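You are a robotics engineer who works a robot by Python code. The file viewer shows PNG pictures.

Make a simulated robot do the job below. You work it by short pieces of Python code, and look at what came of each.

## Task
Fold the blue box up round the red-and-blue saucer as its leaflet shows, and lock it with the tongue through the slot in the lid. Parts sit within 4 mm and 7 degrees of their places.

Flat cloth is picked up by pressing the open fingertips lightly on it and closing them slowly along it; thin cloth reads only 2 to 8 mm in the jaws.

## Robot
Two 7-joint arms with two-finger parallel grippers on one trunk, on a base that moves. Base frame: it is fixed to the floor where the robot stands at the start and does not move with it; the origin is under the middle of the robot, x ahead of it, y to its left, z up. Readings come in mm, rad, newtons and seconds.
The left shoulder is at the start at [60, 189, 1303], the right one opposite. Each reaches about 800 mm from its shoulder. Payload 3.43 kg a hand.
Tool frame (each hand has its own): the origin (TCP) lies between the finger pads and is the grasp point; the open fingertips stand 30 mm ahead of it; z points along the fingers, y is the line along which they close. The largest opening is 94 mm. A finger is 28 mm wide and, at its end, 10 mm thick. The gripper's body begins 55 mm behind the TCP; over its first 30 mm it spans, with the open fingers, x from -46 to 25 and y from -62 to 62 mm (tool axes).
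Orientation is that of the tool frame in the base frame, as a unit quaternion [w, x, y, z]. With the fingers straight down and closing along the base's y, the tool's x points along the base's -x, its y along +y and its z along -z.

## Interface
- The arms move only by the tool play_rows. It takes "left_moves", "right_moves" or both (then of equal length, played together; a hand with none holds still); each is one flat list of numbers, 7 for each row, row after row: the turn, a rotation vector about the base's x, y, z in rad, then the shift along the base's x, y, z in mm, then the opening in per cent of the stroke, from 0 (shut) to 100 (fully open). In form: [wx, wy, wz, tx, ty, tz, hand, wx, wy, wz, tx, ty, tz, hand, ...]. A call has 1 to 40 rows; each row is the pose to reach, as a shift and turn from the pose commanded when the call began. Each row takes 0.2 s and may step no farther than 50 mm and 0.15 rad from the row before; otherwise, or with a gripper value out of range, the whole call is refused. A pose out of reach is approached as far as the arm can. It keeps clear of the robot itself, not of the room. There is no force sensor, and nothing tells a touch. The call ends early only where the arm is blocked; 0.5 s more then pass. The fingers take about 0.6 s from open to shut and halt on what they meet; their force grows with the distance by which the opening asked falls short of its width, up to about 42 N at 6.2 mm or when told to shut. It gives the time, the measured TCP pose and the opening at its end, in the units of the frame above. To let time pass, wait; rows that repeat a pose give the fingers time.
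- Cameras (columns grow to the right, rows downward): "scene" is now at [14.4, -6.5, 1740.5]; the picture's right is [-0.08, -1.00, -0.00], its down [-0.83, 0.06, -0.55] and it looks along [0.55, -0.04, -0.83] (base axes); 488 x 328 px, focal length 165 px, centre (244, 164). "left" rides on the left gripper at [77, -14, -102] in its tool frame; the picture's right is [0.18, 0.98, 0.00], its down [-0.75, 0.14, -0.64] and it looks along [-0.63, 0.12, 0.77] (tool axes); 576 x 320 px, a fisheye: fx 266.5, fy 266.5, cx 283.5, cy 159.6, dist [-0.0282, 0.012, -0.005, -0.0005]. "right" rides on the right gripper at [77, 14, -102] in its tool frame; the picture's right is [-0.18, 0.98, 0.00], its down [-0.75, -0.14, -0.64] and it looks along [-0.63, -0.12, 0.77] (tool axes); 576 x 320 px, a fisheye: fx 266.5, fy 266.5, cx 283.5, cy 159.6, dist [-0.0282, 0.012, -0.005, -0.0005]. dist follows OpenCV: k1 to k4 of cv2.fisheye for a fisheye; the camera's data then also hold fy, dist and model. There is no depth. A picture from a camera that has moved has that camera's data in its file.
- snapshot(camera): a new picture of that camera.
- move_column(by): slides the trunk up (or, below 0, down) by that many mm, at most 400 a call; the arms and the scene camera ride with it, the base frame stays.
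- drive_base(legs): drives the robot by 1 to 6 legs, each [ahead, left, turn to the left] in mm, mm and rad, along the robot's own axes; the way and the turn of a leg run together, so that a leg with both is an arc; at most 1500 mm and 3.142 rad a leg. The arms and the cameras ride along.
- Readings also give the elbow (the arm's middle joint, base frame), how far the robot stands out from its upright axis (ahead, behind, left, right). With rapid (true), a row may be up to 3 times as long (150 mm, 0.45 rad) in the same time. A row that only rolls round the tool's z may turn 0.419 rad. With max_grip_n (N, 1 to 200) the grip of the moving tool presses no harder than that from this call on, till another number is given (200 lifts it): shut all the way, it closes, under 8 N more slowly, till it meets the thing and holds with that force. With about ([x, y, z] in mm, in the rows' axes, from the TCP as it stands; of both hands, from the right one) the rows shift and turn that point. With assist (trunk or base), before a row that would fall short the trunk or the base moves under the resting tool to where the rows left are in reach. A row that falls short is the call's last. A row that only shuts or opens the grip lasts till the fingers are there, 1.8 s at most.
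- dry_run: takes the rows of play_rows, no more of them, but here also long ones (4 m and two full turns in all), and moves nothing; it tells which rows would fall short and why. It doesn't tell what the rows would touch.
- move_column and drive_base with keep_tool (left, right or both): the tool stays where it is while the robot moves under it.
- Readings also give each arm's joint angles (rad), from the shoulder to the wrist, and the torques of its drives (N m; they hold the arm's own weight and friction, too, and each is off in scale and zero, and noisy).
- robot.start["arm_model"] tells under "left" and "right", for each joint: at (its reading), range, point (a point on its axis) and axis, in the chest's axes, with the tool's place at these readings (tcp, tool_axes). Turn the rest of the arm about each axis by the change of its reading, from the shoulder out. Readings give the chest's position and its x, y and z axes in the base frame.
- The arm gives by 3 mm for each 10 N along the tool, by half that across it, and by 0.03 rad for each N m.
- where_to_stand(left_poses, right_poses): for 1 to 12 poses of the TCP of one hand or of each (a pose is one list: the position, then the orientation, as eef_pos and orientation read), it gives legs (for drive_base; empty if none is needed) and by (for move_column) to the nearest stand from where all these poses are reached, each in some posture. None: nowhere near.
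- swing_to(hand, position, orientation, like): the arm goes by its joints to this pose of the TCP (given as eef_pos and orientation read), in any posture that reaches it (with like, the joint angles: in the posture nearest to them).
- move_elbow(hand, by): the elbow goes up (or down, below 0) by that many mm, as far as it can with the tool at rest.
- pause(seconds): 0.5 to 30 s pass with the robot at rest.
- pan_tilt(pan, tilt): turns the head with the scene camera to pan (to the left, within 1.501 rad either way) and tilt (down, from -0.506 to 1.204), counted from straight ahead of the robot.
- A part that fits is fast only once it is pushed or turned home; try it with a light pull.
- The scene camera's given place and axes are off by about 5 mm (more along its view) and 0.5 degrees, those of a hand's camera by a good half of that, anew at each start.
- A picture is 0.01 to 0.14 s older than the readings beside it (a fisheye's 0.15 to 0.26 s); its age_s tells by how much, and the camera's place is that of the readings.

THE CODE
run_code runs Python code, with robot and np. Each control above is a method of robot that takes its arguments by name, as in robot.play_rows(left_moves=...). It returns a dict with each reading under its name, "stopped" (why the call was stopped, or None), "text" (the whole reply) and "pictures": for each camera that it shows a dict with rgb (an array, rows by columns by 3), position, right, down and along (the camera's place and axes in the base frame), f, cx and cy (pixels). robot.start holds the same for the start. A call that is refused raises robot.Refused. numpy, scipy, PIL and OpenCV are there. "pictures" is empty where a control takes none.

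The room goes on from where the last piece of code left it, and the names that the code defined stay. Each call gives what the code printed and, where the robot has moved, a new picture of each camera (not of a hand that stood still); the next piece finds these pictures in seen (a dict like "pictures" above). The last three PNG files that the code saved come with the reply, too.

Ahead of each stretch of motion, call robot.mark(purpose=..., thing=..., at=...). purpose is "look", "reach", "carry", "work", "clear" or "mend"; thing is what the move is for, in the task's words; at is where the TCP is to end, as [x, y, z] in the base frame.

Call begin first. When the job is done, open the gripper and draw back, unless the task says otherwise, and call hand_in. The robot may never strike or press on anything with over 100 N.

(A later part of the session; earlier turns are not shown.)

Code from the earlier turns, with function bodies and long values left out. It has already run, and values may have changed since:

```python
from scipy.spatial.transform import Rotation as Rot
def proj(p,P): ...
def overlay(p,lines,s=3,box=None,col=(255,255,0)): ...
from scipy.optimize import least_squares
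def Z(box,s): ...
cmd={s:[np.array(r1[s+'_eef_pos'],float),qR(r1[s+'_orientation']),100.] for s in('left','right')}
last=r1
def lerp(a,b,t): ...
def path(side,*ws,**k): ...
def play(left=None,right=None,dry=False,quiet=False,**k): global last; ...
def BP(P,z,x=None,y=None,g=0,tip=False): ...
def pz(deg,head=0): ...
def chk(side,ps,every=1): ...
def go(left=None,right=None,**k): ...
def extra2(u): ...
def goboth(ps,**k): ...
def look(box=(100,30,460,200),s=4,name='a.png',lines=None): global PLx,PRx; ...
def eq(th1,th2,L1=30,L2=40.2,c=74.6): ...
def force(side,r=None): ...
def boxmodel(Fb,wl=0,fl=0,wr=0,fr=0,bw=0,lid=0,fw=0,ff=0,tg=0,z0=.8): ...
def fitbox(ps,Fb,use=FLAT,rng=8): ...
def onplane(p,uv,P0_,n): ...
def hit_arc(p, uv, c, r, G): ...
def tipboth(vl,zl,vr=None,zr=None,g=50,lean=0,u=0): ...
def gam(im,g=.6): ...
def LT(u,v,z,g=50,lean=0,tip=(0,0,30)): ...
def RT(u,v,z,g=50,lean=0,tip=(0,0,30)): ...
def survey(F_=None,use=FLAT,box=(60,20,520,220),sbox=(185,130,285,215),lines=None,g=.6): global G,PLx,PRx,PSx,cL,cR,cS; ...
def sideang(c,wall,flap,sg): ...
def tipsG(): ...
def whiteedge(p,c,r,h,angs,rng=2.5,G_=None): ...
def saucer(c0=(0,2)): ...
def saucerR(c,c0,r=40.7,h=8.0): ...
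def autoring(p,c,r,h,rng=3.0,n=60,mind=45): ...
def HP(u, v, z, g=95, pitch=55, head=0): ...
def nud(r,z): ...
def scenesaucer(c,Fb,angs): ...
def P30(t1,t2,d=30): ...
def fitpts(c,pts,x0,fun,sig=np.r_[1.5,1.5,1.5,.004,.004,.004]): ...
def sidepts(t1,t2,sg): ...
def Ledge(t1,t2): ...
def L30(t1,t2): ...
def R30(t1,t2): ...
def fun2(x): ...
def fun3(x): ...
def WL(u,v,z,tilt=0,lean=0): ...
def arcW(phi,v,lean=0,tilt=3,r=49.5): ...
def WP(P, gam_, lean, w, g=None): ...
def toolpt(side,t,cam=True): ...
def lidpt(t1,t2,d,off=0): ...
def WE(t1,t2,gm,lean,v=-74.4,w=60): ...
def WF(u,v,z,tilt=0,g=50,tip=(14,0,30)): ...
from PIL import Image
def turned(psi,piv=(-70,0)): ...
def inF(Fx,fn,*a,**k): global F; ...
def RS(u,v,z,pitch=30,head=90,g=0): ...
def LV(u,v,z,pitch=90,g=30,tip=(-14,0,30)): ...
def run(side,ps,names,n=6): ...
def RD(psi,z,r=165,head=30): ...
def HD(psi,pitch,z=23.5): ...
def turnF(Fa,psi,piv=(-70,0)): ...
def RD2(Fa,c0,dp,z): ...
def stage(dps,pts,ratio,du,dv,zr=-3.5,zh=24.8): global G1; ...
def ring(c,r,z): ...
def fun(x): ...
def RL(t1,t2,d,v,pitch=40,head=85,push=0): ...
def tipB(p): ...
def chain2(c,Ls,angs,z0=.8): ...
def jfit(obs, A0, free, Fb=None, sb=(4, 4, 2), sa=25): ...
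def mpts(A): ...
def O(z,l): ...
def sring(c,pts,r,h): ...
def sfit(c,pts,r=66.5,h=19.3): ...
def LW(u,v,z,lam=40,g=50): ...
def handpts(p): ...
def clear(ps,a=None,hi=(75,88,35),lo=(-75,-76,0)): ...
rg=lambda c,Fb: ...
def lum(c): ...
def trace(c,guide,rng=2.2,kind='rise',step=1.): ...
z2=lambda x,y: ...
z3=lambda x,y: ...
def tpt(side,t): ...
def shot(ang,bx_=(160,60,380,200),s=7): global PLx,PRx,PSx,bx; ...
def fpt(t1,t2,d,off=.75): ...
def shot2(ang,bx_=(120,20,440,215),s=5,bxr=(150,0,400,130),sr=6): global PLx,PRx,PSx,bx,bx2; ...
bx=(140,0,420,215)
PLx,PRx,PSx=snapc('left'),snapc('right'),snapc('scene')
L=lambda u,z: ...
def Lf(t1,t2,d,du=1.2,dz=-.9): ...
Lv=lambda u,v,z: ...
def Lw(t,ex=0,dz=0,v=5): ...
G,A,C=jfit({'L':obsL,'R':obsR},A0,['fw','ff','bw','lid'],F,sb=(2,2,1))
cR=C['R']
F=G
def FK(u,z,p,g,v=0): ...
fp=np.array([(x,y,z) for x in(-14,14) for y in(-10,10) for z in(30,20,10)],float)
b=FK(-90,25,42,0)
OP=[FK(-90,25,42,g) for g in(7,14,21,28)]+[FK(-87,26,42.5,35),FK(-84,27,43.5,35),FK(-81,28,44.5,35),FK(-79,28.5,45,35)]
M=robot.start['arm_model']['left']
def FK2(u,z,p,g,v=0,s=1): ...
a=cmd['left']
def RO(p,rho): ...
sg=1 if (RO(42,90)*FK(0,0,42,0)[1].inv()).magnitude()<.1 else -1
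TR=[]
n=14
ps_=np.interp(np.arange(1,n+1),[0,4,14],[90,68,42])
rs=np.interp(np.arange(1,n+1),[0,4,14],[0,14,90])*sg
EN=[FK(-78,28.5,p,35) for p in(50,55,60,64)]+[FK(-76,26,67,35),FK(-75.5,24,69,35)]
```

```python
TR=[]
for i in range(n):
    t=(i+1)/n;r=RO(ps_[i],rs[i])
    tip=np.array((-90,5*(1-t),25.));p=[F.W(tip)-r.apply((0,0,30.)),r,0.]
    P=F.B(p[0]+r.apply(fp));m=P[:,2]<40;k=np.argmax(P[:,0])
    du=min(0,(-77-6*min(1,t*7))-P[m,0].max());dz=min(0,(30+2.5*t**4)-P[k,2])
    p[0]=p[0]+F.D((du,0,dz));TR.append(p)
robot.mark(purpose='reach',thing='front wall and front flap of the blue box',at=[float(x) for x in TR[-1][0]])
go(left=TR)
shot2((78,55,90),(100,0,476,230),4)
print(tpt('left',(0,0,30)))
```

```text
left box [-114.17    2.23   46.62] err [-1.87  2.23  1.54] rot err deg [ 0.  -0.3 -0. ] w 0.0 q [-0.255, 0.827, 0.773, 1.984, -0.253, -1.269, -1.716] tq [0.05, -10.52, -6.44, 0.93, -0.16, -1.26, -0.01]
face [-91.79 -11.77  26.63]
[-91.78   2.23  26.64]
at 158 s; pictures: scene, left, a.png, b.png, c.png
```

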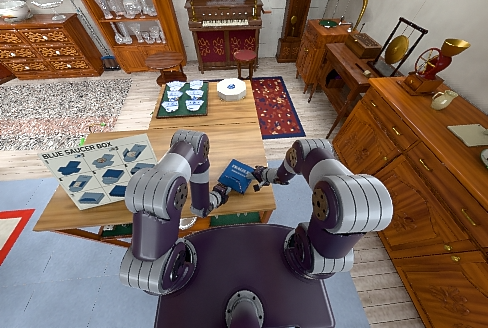

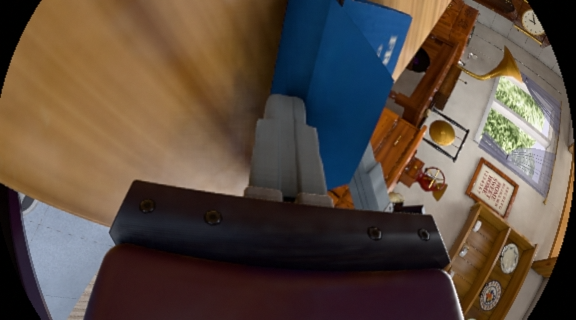

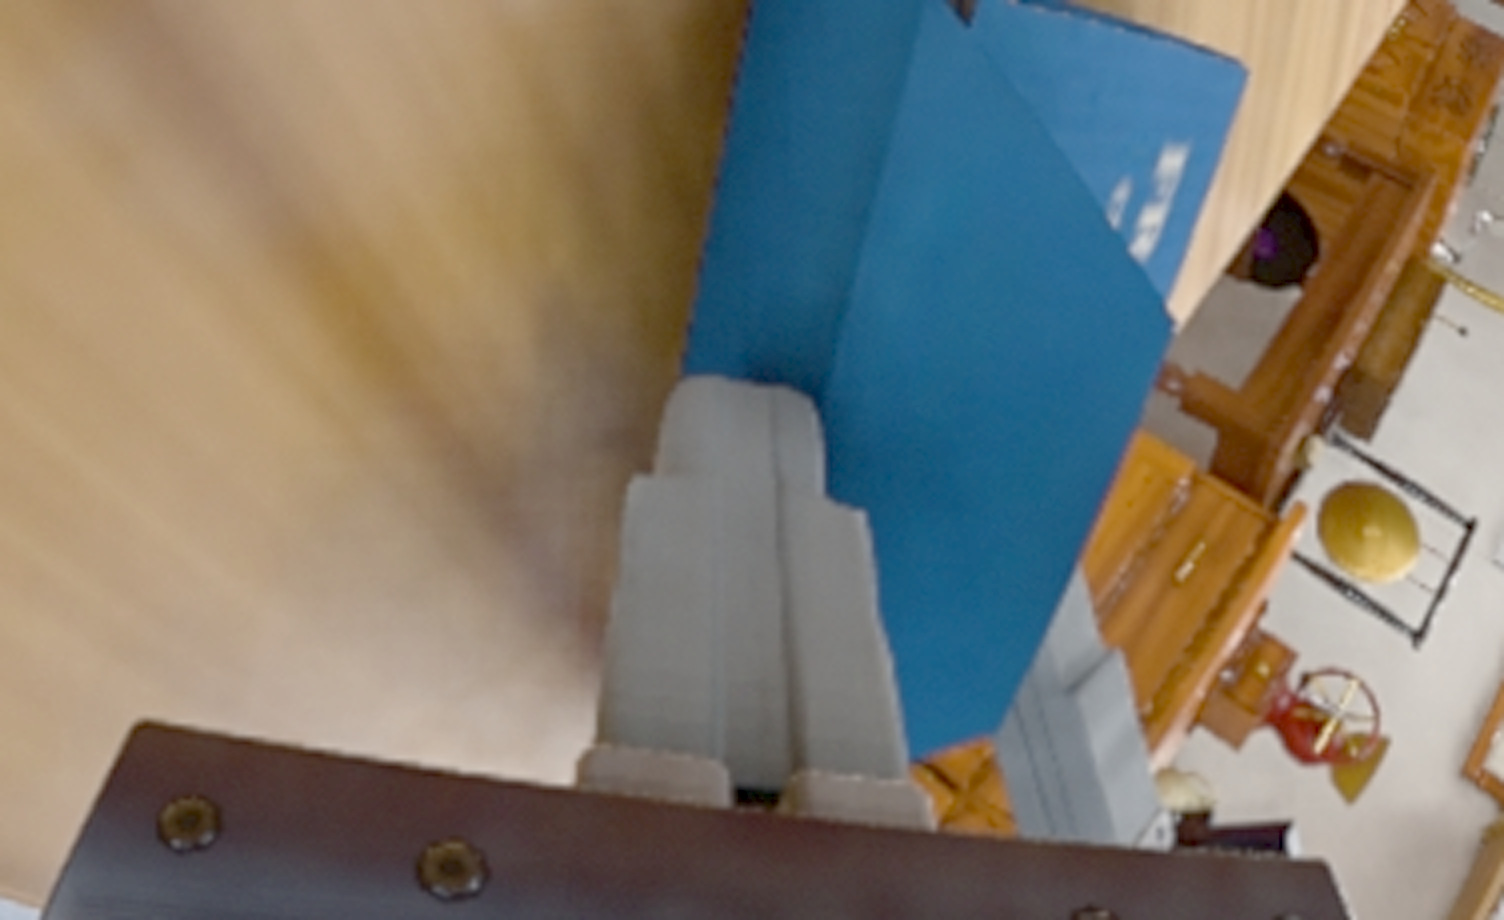

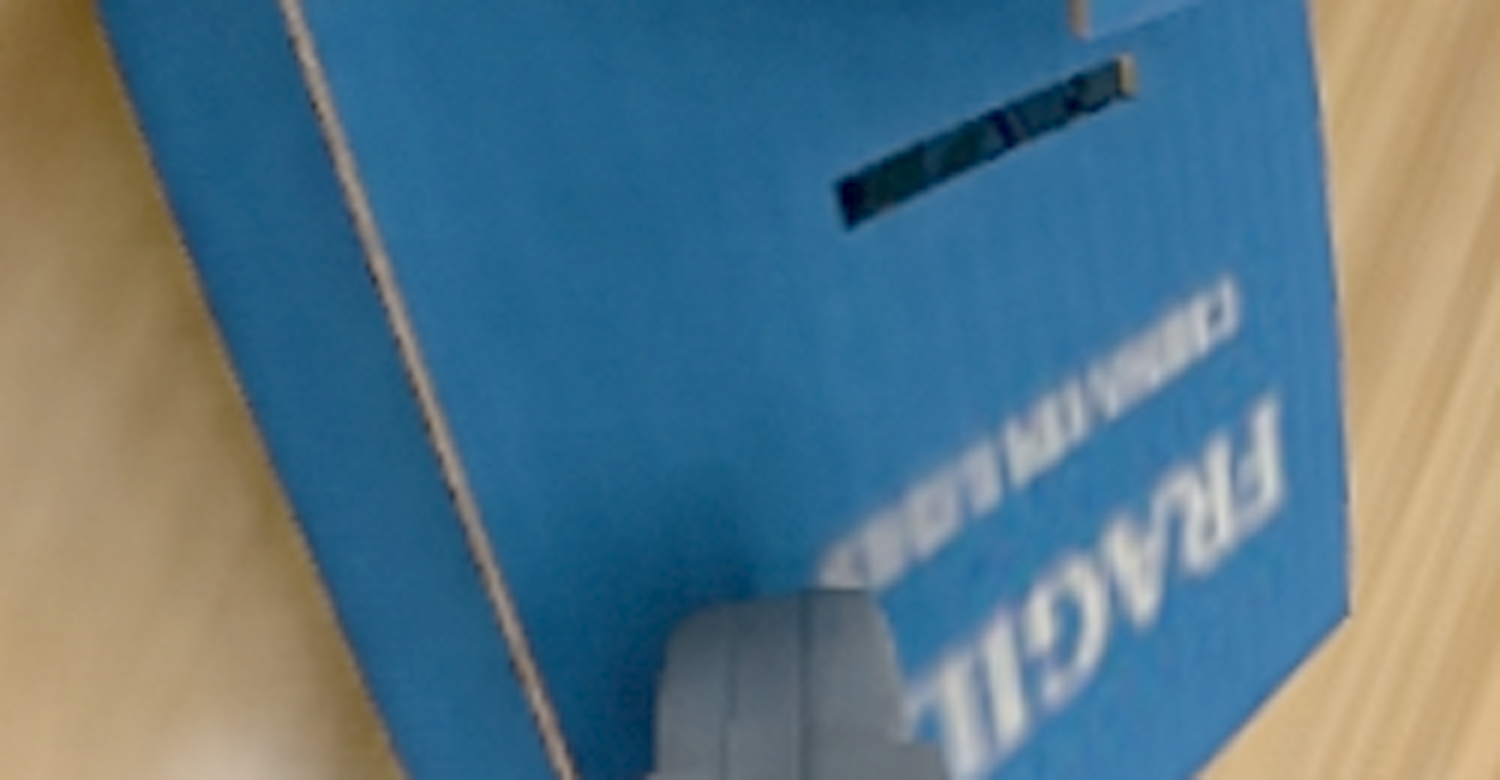

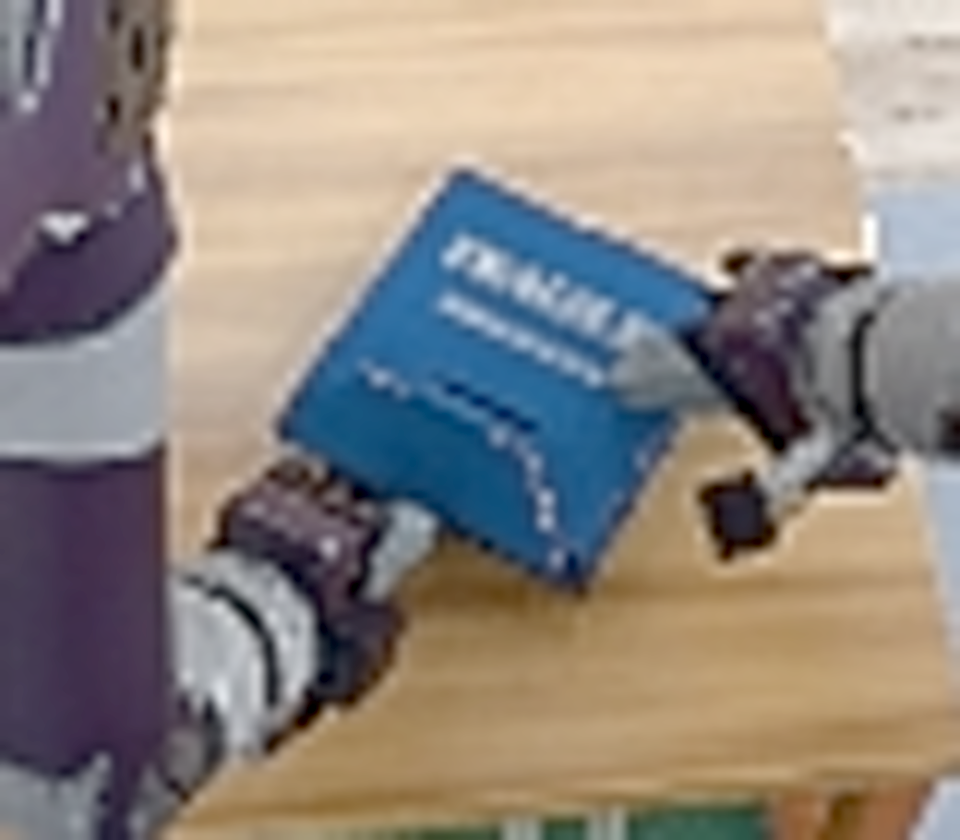

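```python
OP=[FK(-90,25,42,7),FK(-90,25,42,14),FK(-88.5,25.5,42,21),FK(-86,26,42.5,28),FK(-83,26.5,43.5,35),FK(-80,27,45,35),FK(-78,27,47,35),FK(-77,27,49,35)]
robot.mark(purpose='work',thing='front flap and tongue of the blue box',at=[float(x) for x in OP[-1][0]])
go(left=OP)
shot2((85,65,90),(150,0,460,230),4,(250,0,390,70),10)
w=last['left_gripper_width']/2;print(w*2,tpt('left',(0,-w,30)),tpt('left',(0,w,30)))
```

```text
left box [-85.08  -0.09  62.22] err [-0.82 -0.09  1.78] rot err deg [-0.2 -0.4 -0. ] w 32.8 q [-0.326, 0.738, 0.649, 2.014, -0.204, -0.977, -1.648] tq [0.65, -11.02, -7.4, -0.16, -0.28, -1.17, -0.05]
face [-65.26 -14.17  39.75]
32.8 [-77.56  -0.21  28.86] [-52.95  -0.14  50.54]
at 160 s; pictures: scene, left, a.png, b.png, c.png
```

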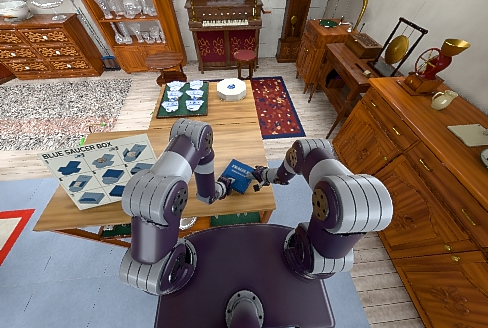

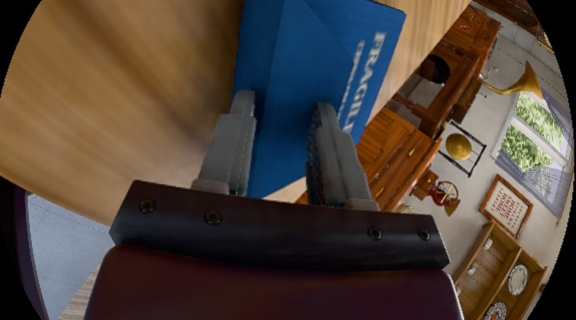

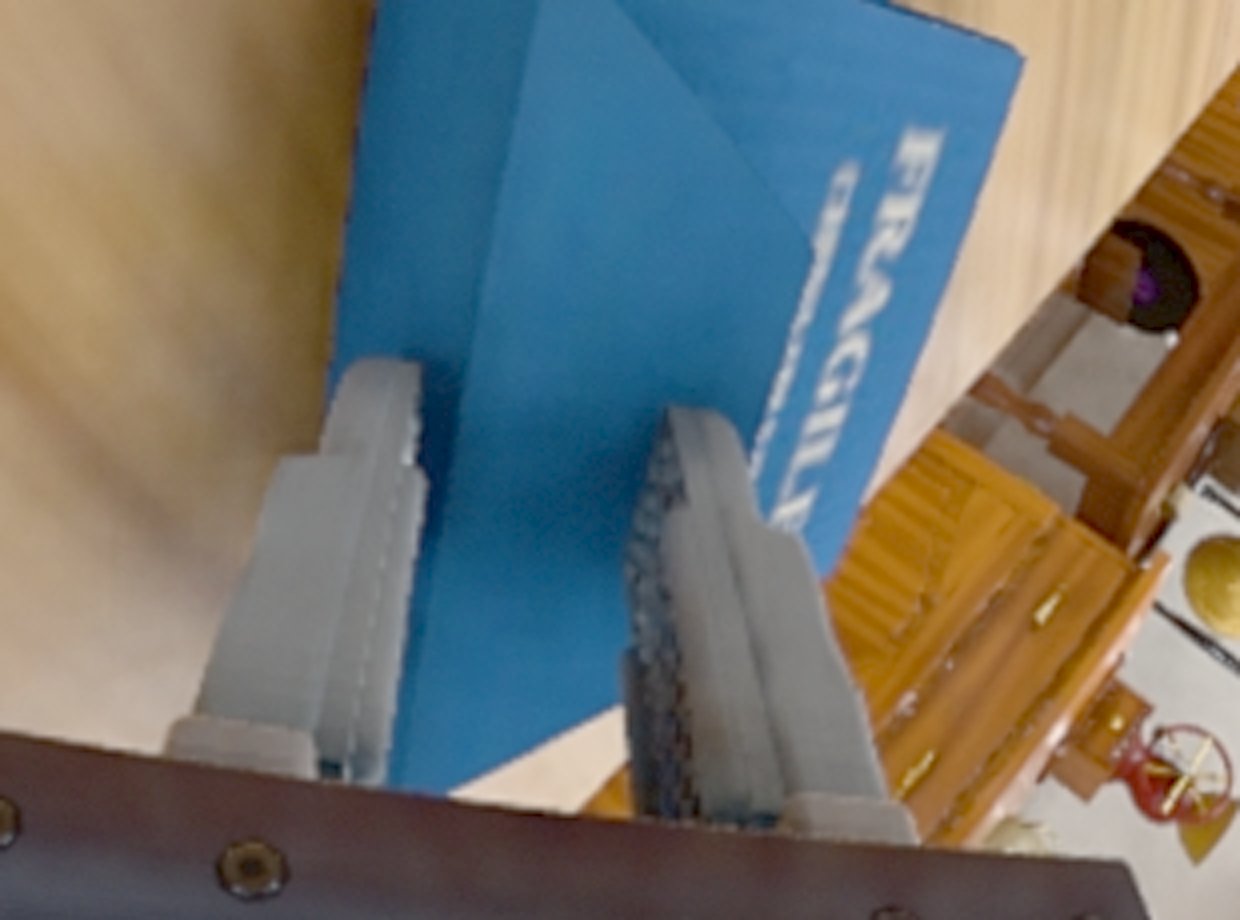

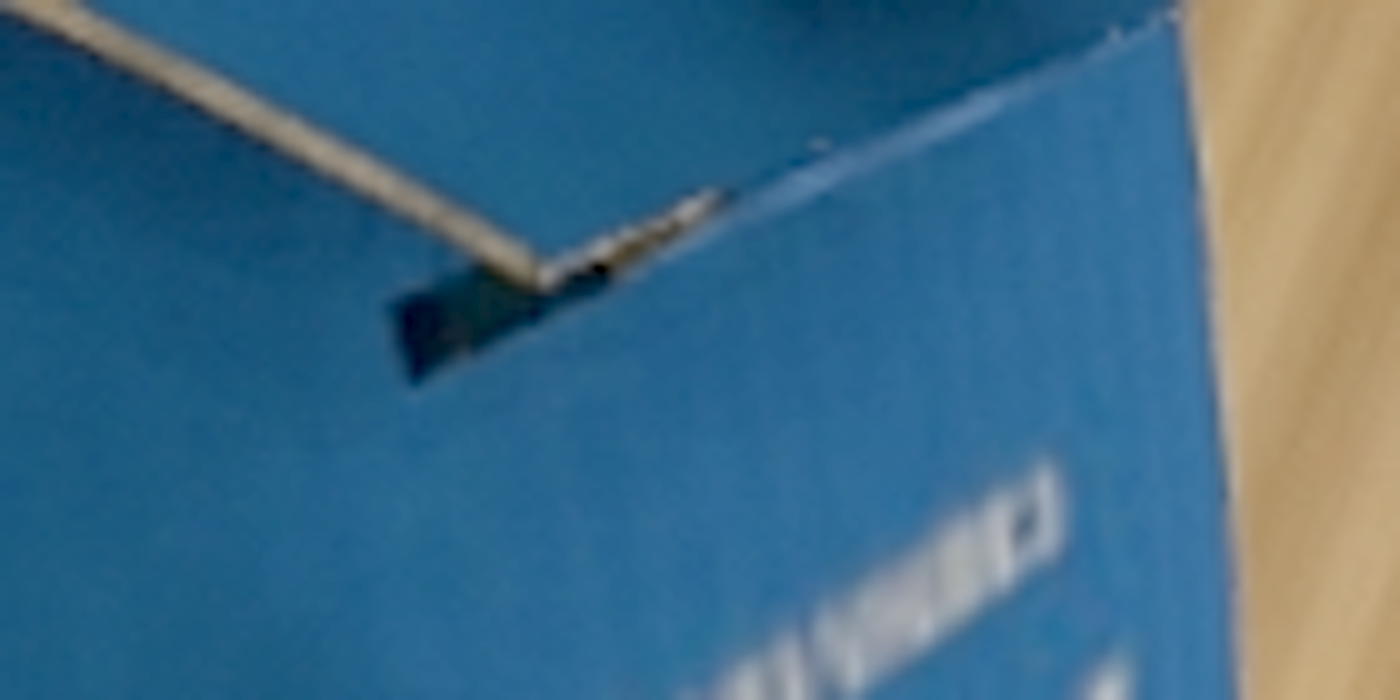

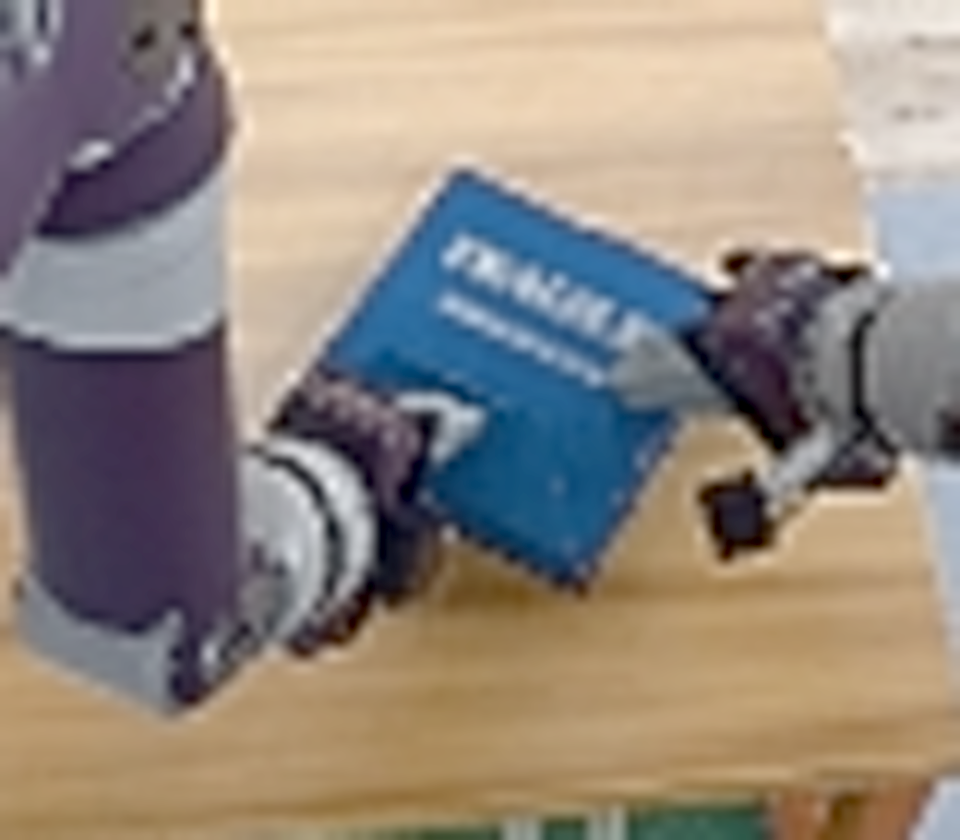

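```python
cR0=cR;A1=dict(A)
def fitR(obs,A_,free,c=None,off=True):
    c=dict(cR0)
    def f(y):
        B=dict(A_);B.update(zip(free,y));M=mpts(B);o=[]
        for nm,uv in obs:
            uv=uv-y[-2:]
            if isinstance(nm,str): o+=list(proj(c,F.W([M[nm]]))[0]-uv)
            else:
                q=proj(c,F.W(np.linspace(M[nm[0]],M[nm[1]],40)));i=int(np.clip(np.argmin(np.linalg.norm(q-uv,axis=1)),1,38));t=q[i+1]-q[i-1];t/=np.linalg.norm(t);d=np.array(uv)-q[i];o.append(t[0]*d[1]-t[1]*d[0])
        return np.r_[o,y[-2:]*.3]
    s=least_squares(f,np.r_[[A_[k] for k in free],0,0]);B=dict(A_);B.update(zip(free,s.x));M=mpts(B)
    print({k:round(float(B[k]),1) for k in free},'off',s.x[-2:].round(1),'res',s.fun.round(1),'corner',np.round(M['r_fw1'],1),'tip',np.round(M['r_t1'],1));return B
z0=Z((270,0,390,60),12)
B0=fitR(O(z0,[('r_fe',(497,322)),(('r_fw1','r_fe'),(2,85)),('r_t0',(735,222)),('r_slot',(240,407)),('r_t1',(597,352)),('l_t0',(1235,12))][:5]),A1,['fw','ff'])
z1=Z((250,0,390,70),10)
B1=fitR(O(z1,[('r_fe',(537,275)),(('r_fw1','r_fe'),(50,3)),('r_t0',(722,195)),('r_slot',(400,343)),('r_t1',(615,274))]),A1,['fw','ff'])
ln=boxmodel(F,*[B1[k] for k in('wl','fl','wr','fr','bw','lid','fw','ff','tg')])
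c=dict(cR0);c['rgb']=PRx['rgb']
Image.fromarray(gam(overlay(c,ln,10,(250,0,390,70)),.6)).save('b.png')
Image.fromarray(gam(overlay(PLx,ln,4,bx),.55)).save('a.png')
```

```text
{'fw': 88.2, 'ff': 56.5} off [ 0.9 -0.4] res [ 1.1 -0.1  0.4 -1.4  0.2 -0.   0.   0.   0.4  0.3 -0.1] corner [-76.1 -74.7  35.5] tip [-30.9 -19.   49.1]
{'fw': 83.8, 'ff': 68.0} off [ 1.1 -0. ] res [ 0.7 -0.2 -0.4 -0.2 -0.3  0.1  0.  -0.5  0.1  0.3 -0. ] corner [-78.7 -74.7  35.3] tip [-32.2 -19.   43.2]
at 160 s; pictures: b.png, a.png
```

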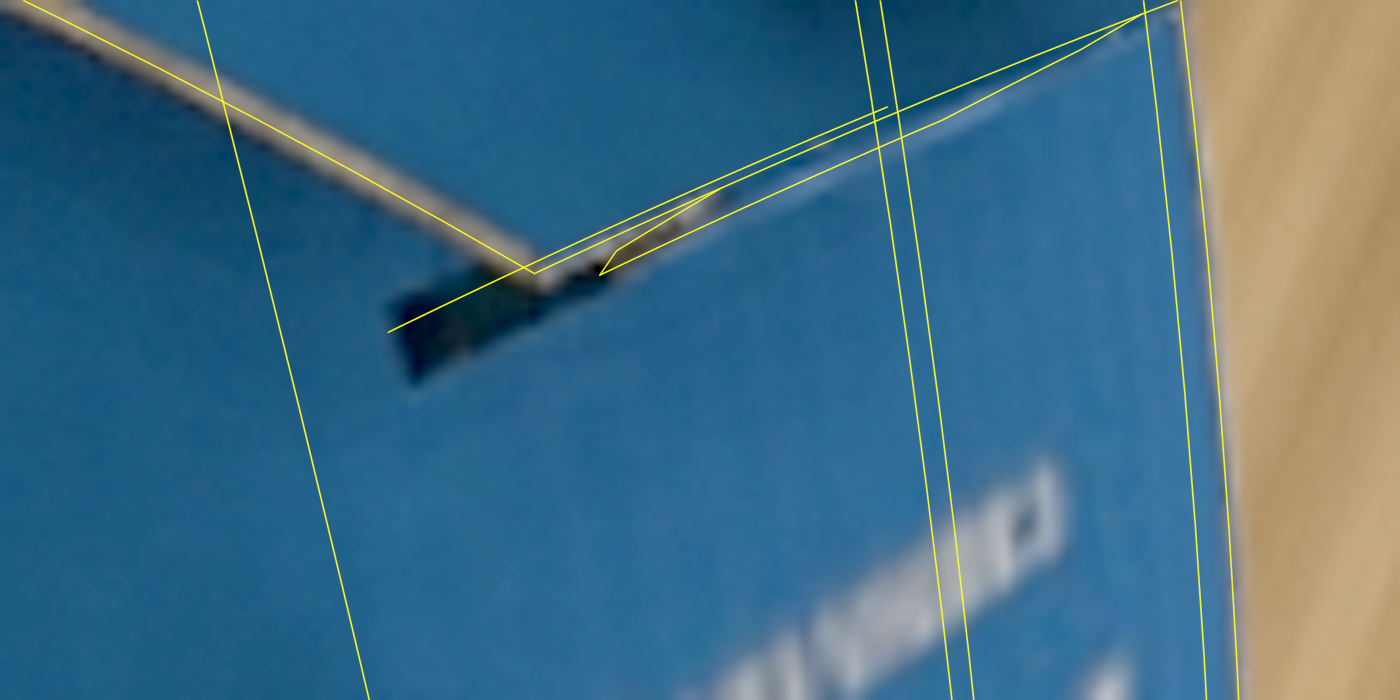

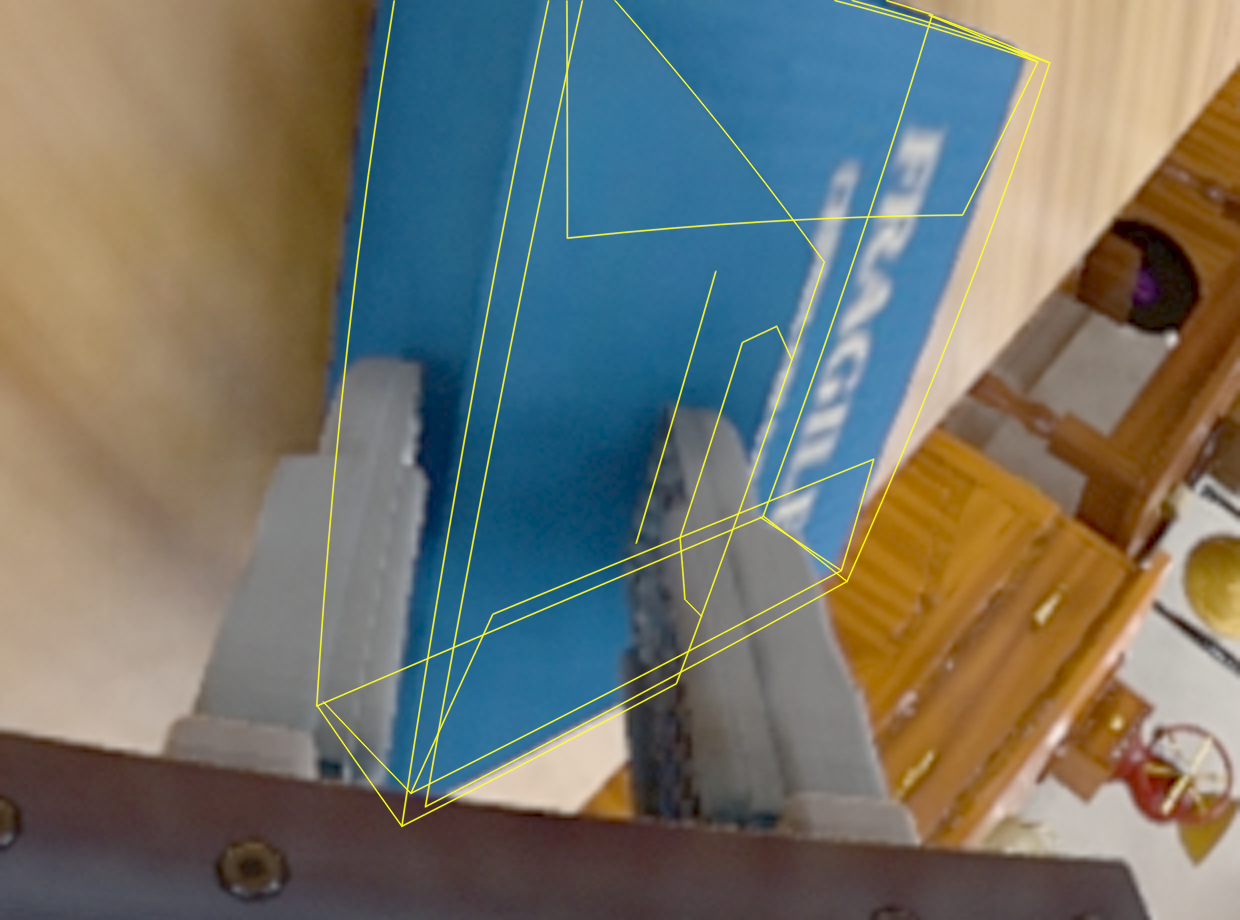

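```python
EN=[FK(-76.6,27,52,35),FK(-76.5,27,55,35),FK(-76.5,27,58,35),FK(-76.5,27,61,35),FK(-76.5,27,63.5,35)]
robot.mark(purpose='work',thing='tongue into the slot of the lid',at=[float(x) for x in EN[-1][0]])
go(left=EN)
shot2((85,78,90),(150,0,460,230),4,(250,0,390,70),10)
w=last['left_gripper_width']/2;print(w*2,tpt('left',(0,-w,30)),tpt('left',(0,w,30)))
```

```text
left box [-75.49   0.71  63.02] err [-0.33  0.71  1.83] rot err deg [-0.1 -0.5 -0. ] w 33.0 q [-0.372, 0.71, 0.503, 1.984, -0.192, -0.527, -1.592] tq [0.46, -10.11, -7.28, -0.54, -0.19, -0.63, -0.03]
face [-61.87 -13.35  36.32]
33.0 [-76.56   0.63  28.79] [-47.17   0.66  43.79]
at 162 s; pictures: scene, left, a.png, b.png, c.png
```

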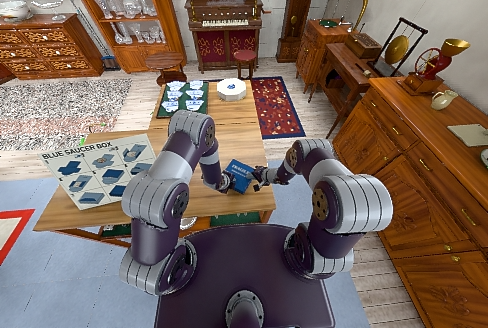

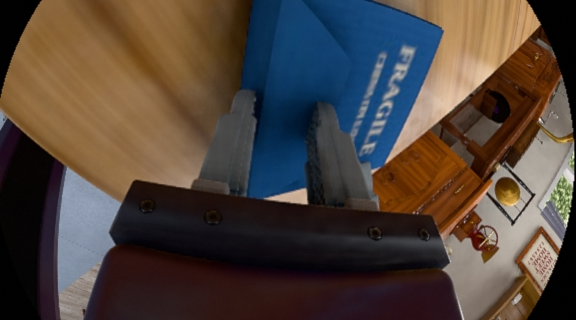

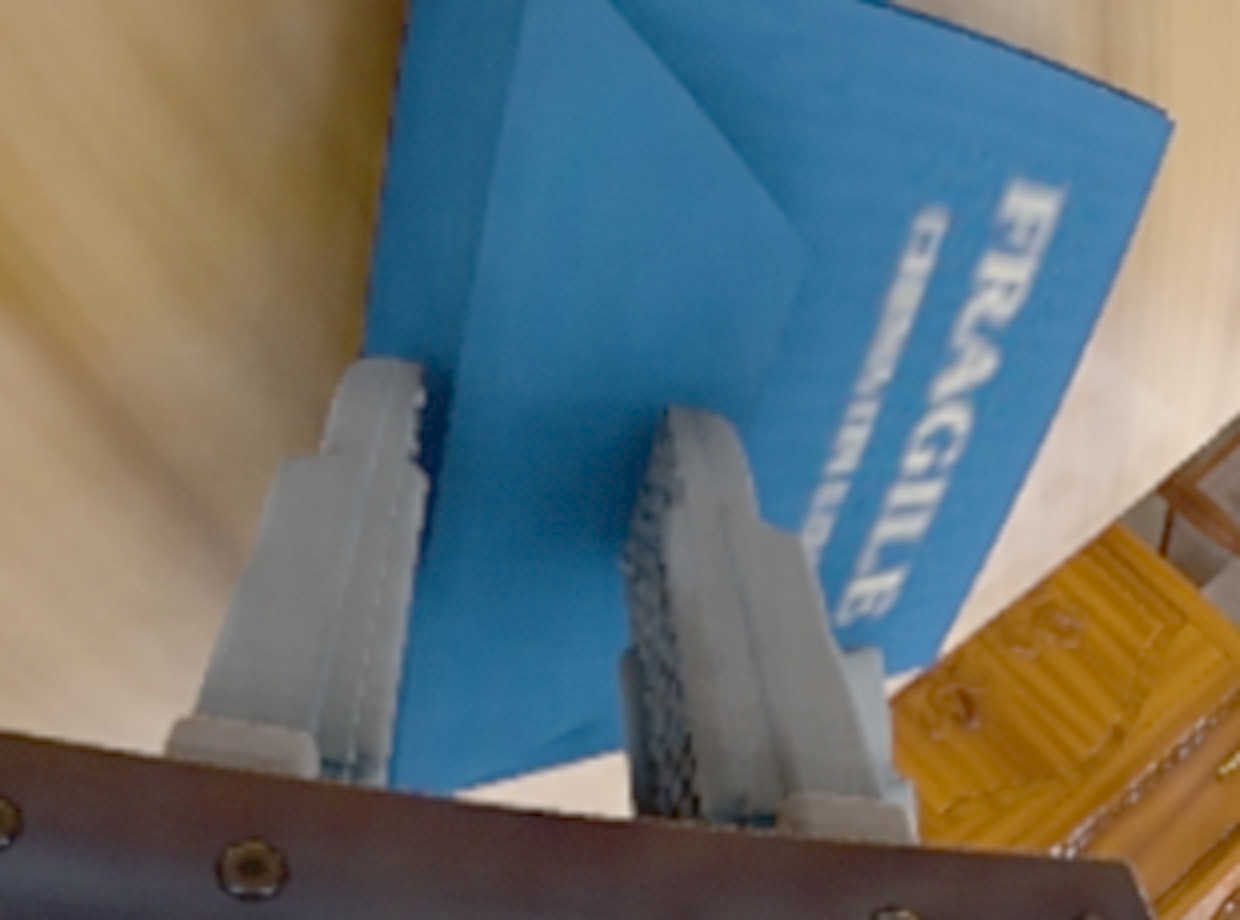

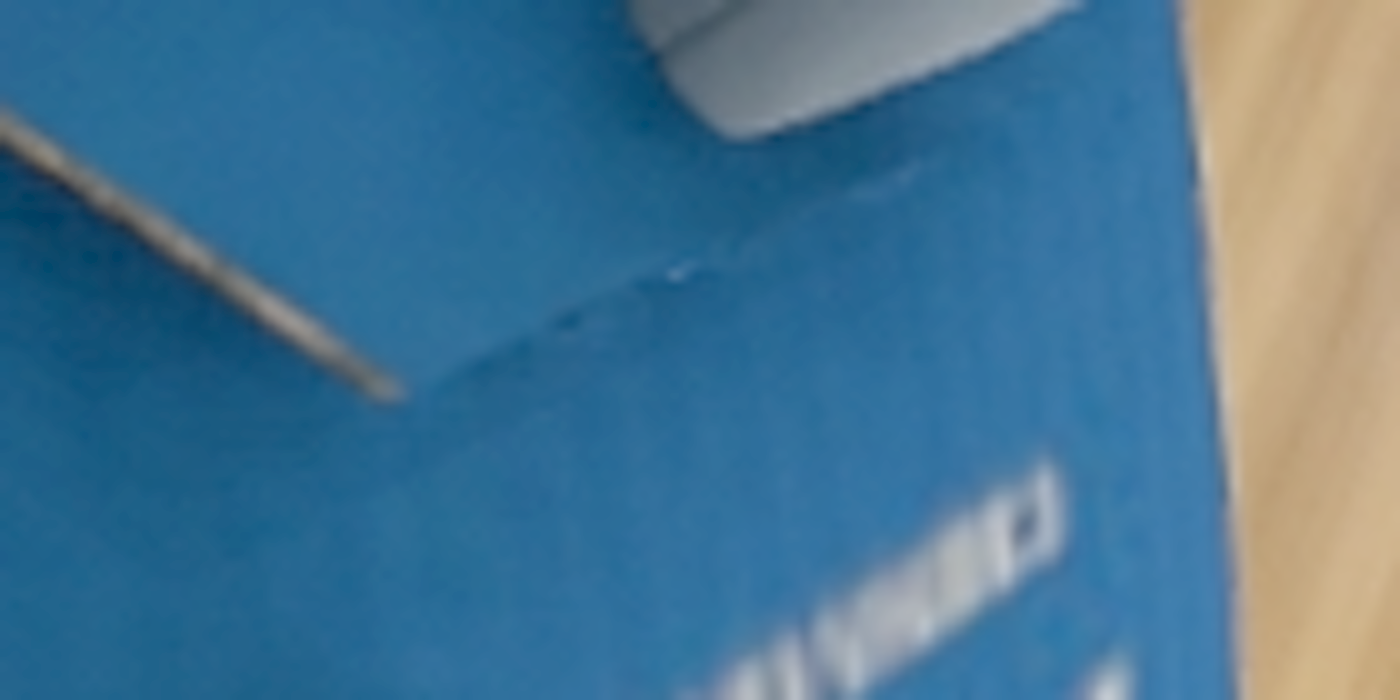

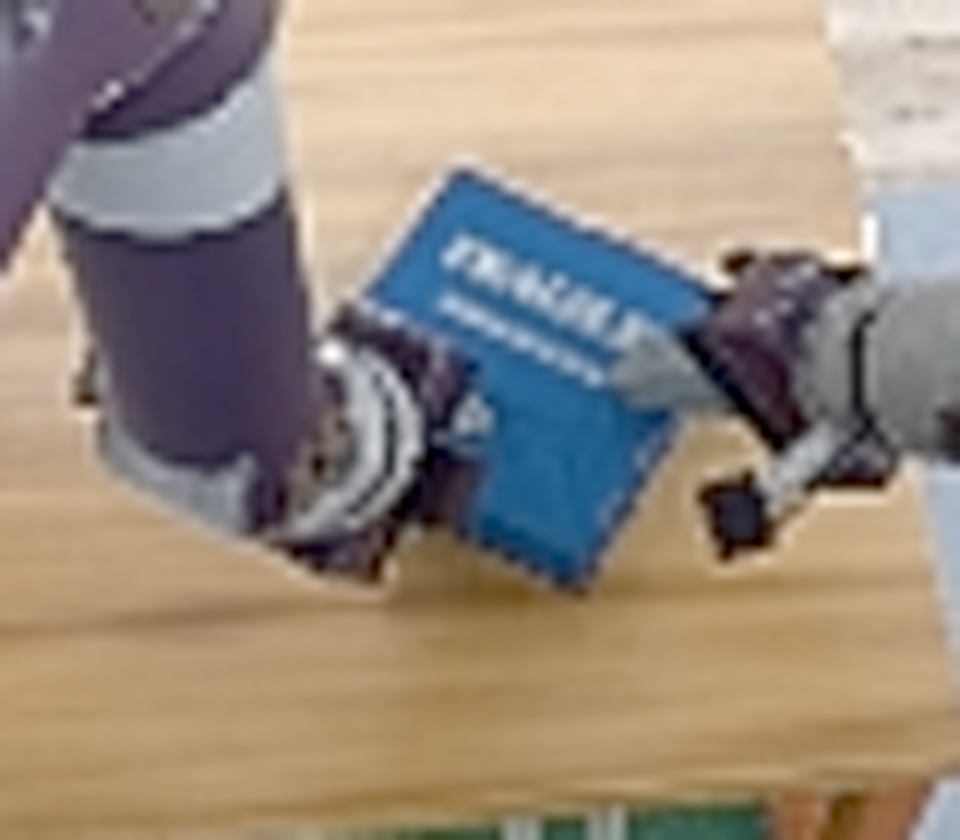

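```python
def fitR2(obs,A_,free,off=(1.0,-.2)):
    def f(y):
        B=dict(A_);B.update(zip(free,y));M=mpts(B);o=[]
        for nm,uv in obs:
            uv=uv-off
            if isinstance(nm,str): o+=list(proj(cR0,F.W([M[nm]]))[0]-uv)
            else:
                q=proj(cR0,F.W(np.linspace(M[nm[0]],M[nm[1]],40)));i=int(np.clip(np.argmin(np.linalg.norm(q-uv,axis=1)),1,38));t=q[i+1]-q[i-1];t/=np.linalg.norm(t);d=np.array(uv)-q[i];o.append(t[0]*d[1]-t[1]*d[0])
        return np.array(o)
    s=least_squares(f,[A_[k] for k in free]);B=dict(A_);B.update(zip(free,s.x));M=mpts(B)
    print({k:round(float(B[k]),1) for k in free},'res',s.fun.round(1),'corner',np.round(M['r_fw1'],1),'end',np.round(M['r_fe'],1),'tip',np.round(M['r_t1'],1));return B
B2=fitR2(O(z1,[('r_fe',(398,392)),(('r_fw1','r_fe'),(2,122)),(('r_fe','l_fe'),(678,274)),(('r_fe','l_fe'),(895,180))]),B1,['fw','ff'])
```

```text
{'fw': 89.5, 'ff': 77.3} res [ 0.9  1.  -0.6  0.7  1.3] corner [-75.3 -74.7  35.5] end [-31.7 -39.5  45.7] tip [-28.3 -19.   31.1]
at 162 s; pictures: none, as the robot has not moved
```

```python
EN=[FK(-76.5,26.5,65.5,35),FK(-76.5,25.8,67.5,35),FK(-76.4,25,69,35),FK(-76.3,24,70,35),FK(-76.2,22.5,70.5,35),FK(-76.1,21,71,35)]
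robot.mark(purpose='work',thing='tongue home through the slot of the lid',at=[float(x) for x in EN[-1][0]])
go(left=EN)
shot2((89,90,90),(150,0,460,230),4,(230,0,370,70),10)
w=last['left_gripper_width']/2;print(w*2,tpt('left',(0,-w,30)),tpt('left',(0,w,30)))
```

```text
left box [-72.17  -0.4   58.72] err [-1.85 -0.4   3.99] rot err deg [-0.  -1.  -0.1] w 32.9 q [-0.389, 0.738, 0.438, 1.929, -0.218, -0.312, -1.546] tq [0.57, -8.38, -5.47, -0.65, -0.04, 0.12, -0.04]
face [-61.93 -14.43  30.53]
32.9 [-77.36  -0.4   24.9 ] [-46.45  -0.46  36.15]
at 163 s; pictures: scene, left, a.png, b.png, c.png
```

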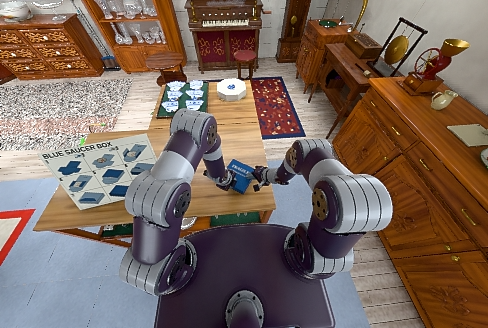

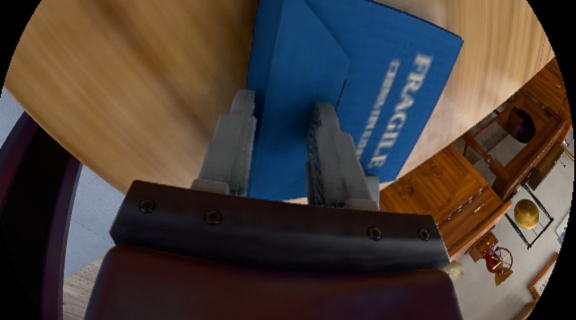

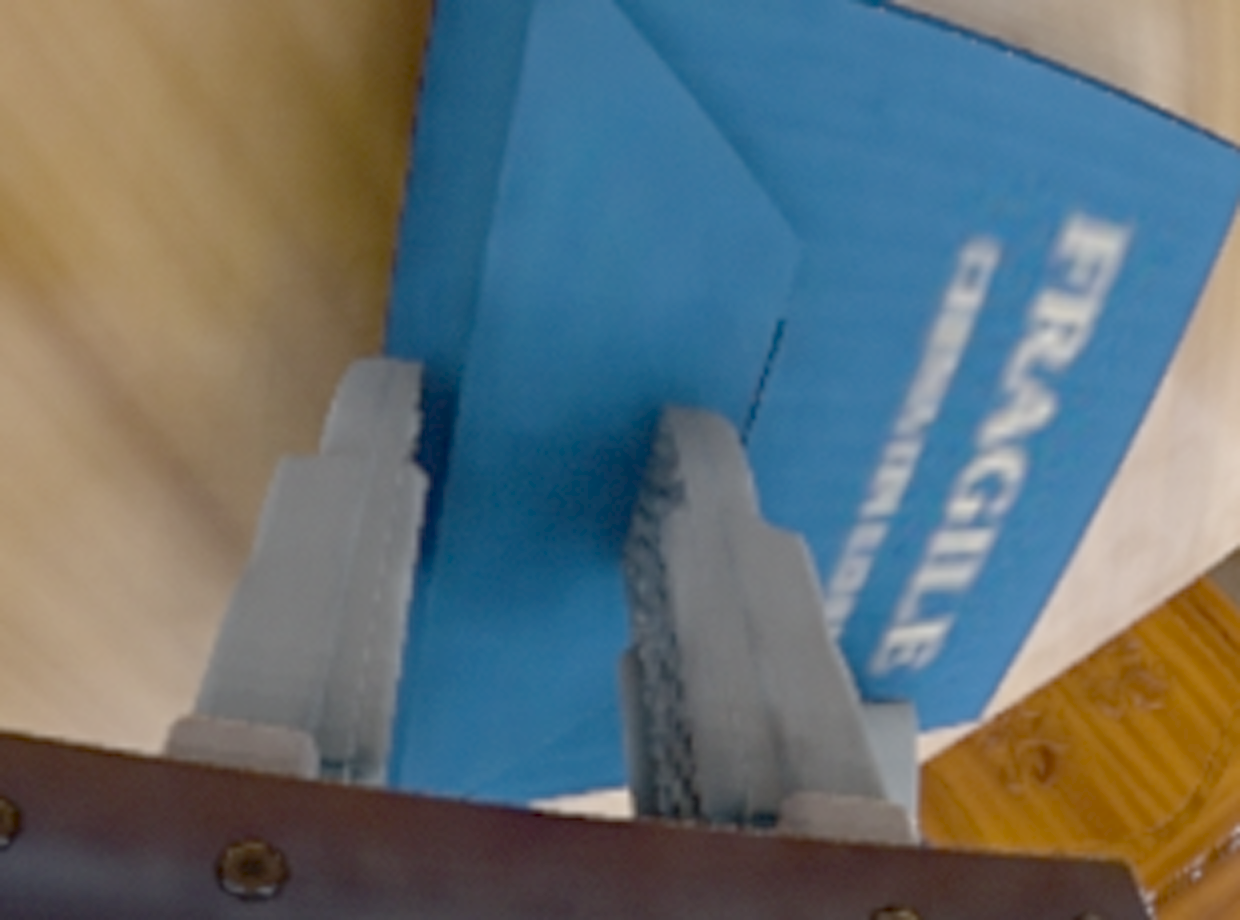

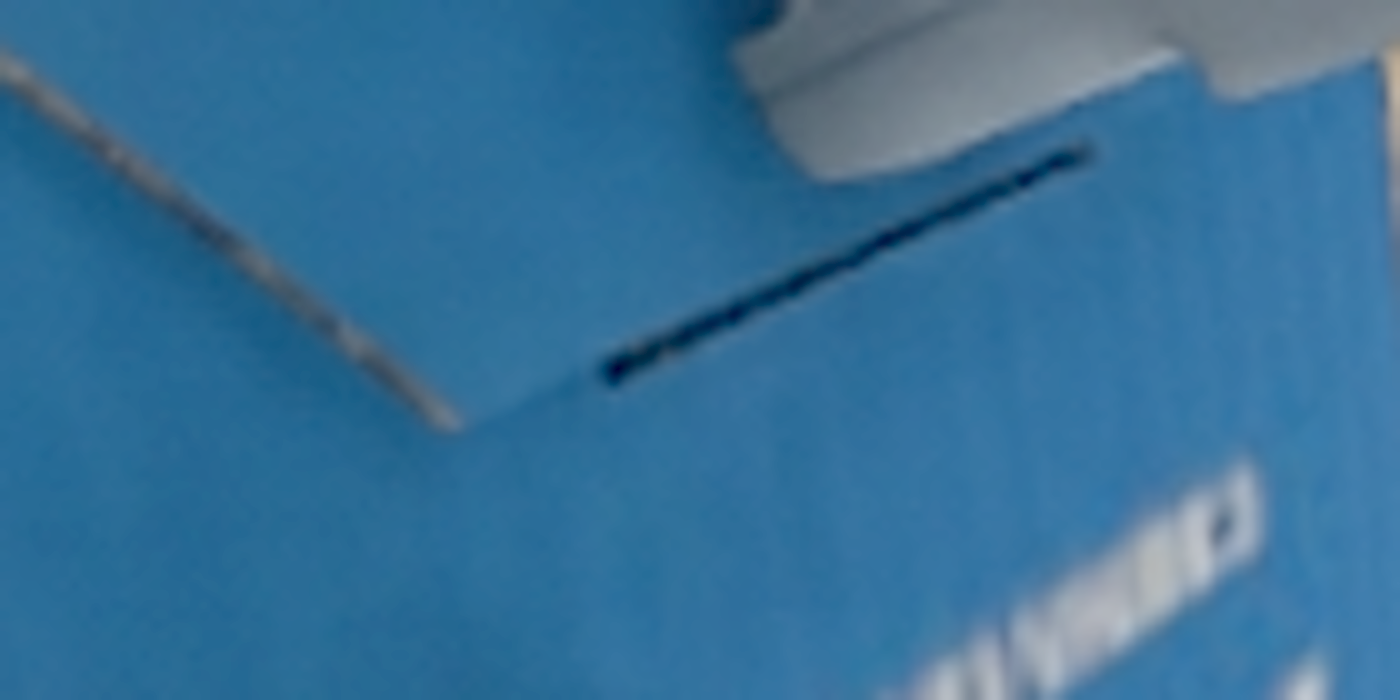

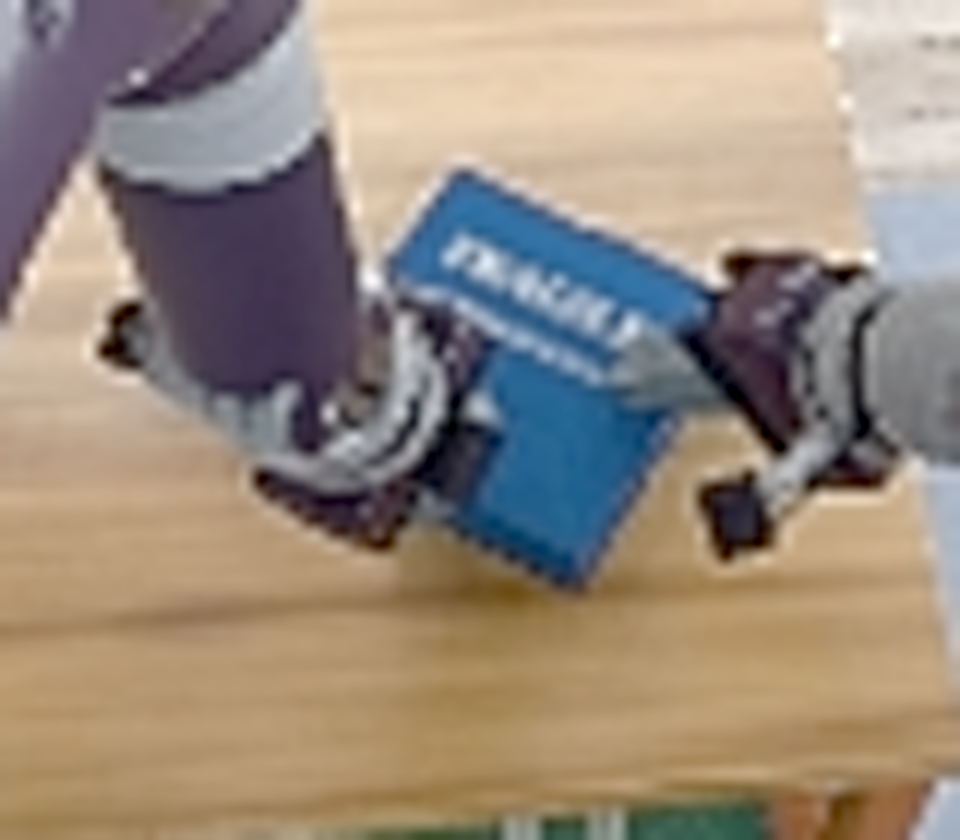

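```python
z2=Z((230,0,370,70),10)
B3=fitR2(O(z2,[('r_fe',(462,424)),(('r_fw1','r_fe'),(2,62)),(('r_fe','l_fe'),(570,374))]),B2,['fw','ff'])
EN=[FK(-76.5,24.5,71,35),FK(-78,28,71,35),FK(-81,33,70,35),FK(-86,38,69,35)]
robot.mark(purpose='clear',thing='front flap of the blue box',at=[float(x) for x in EN[-1][0]])
go(left=EN)
shot2((89,90,90),(150,0,480,230),4,(230,0,370,70),10)
w=last['left_gripper_width']/2;print(w*2,tpt('left',(0,-w,30)),tpt('left',(0,w,30)))
```

```text
{'fw': 90.7, 'ff': 90.1} res [ 0.2  0.1 -0.2  0.3] corner [-74.6 -74.7  35.5] end [-29.8 -39.5  34.8] tip [-30.  -19.   19.8]
left box [-81.74   0.57  71.92] err [-0.35  0.57  0.01] rot err deg [ 0.  -0.3 -0.1] w 33.0 q [-0.377, 0.677, 0.457, 1.991, -0.216, -0.356, -1.56] tq [0.35, -10.64, -7.99, -0.82, -0.13, -0.47, -0.02]
face [-70.9  -13.43  43.94]
33.0 [-86.24   0.61  37.97] [-55.49   0.53  49.94]
at 164 s; pictures: scene, left, a.png, b.png, c.png
```

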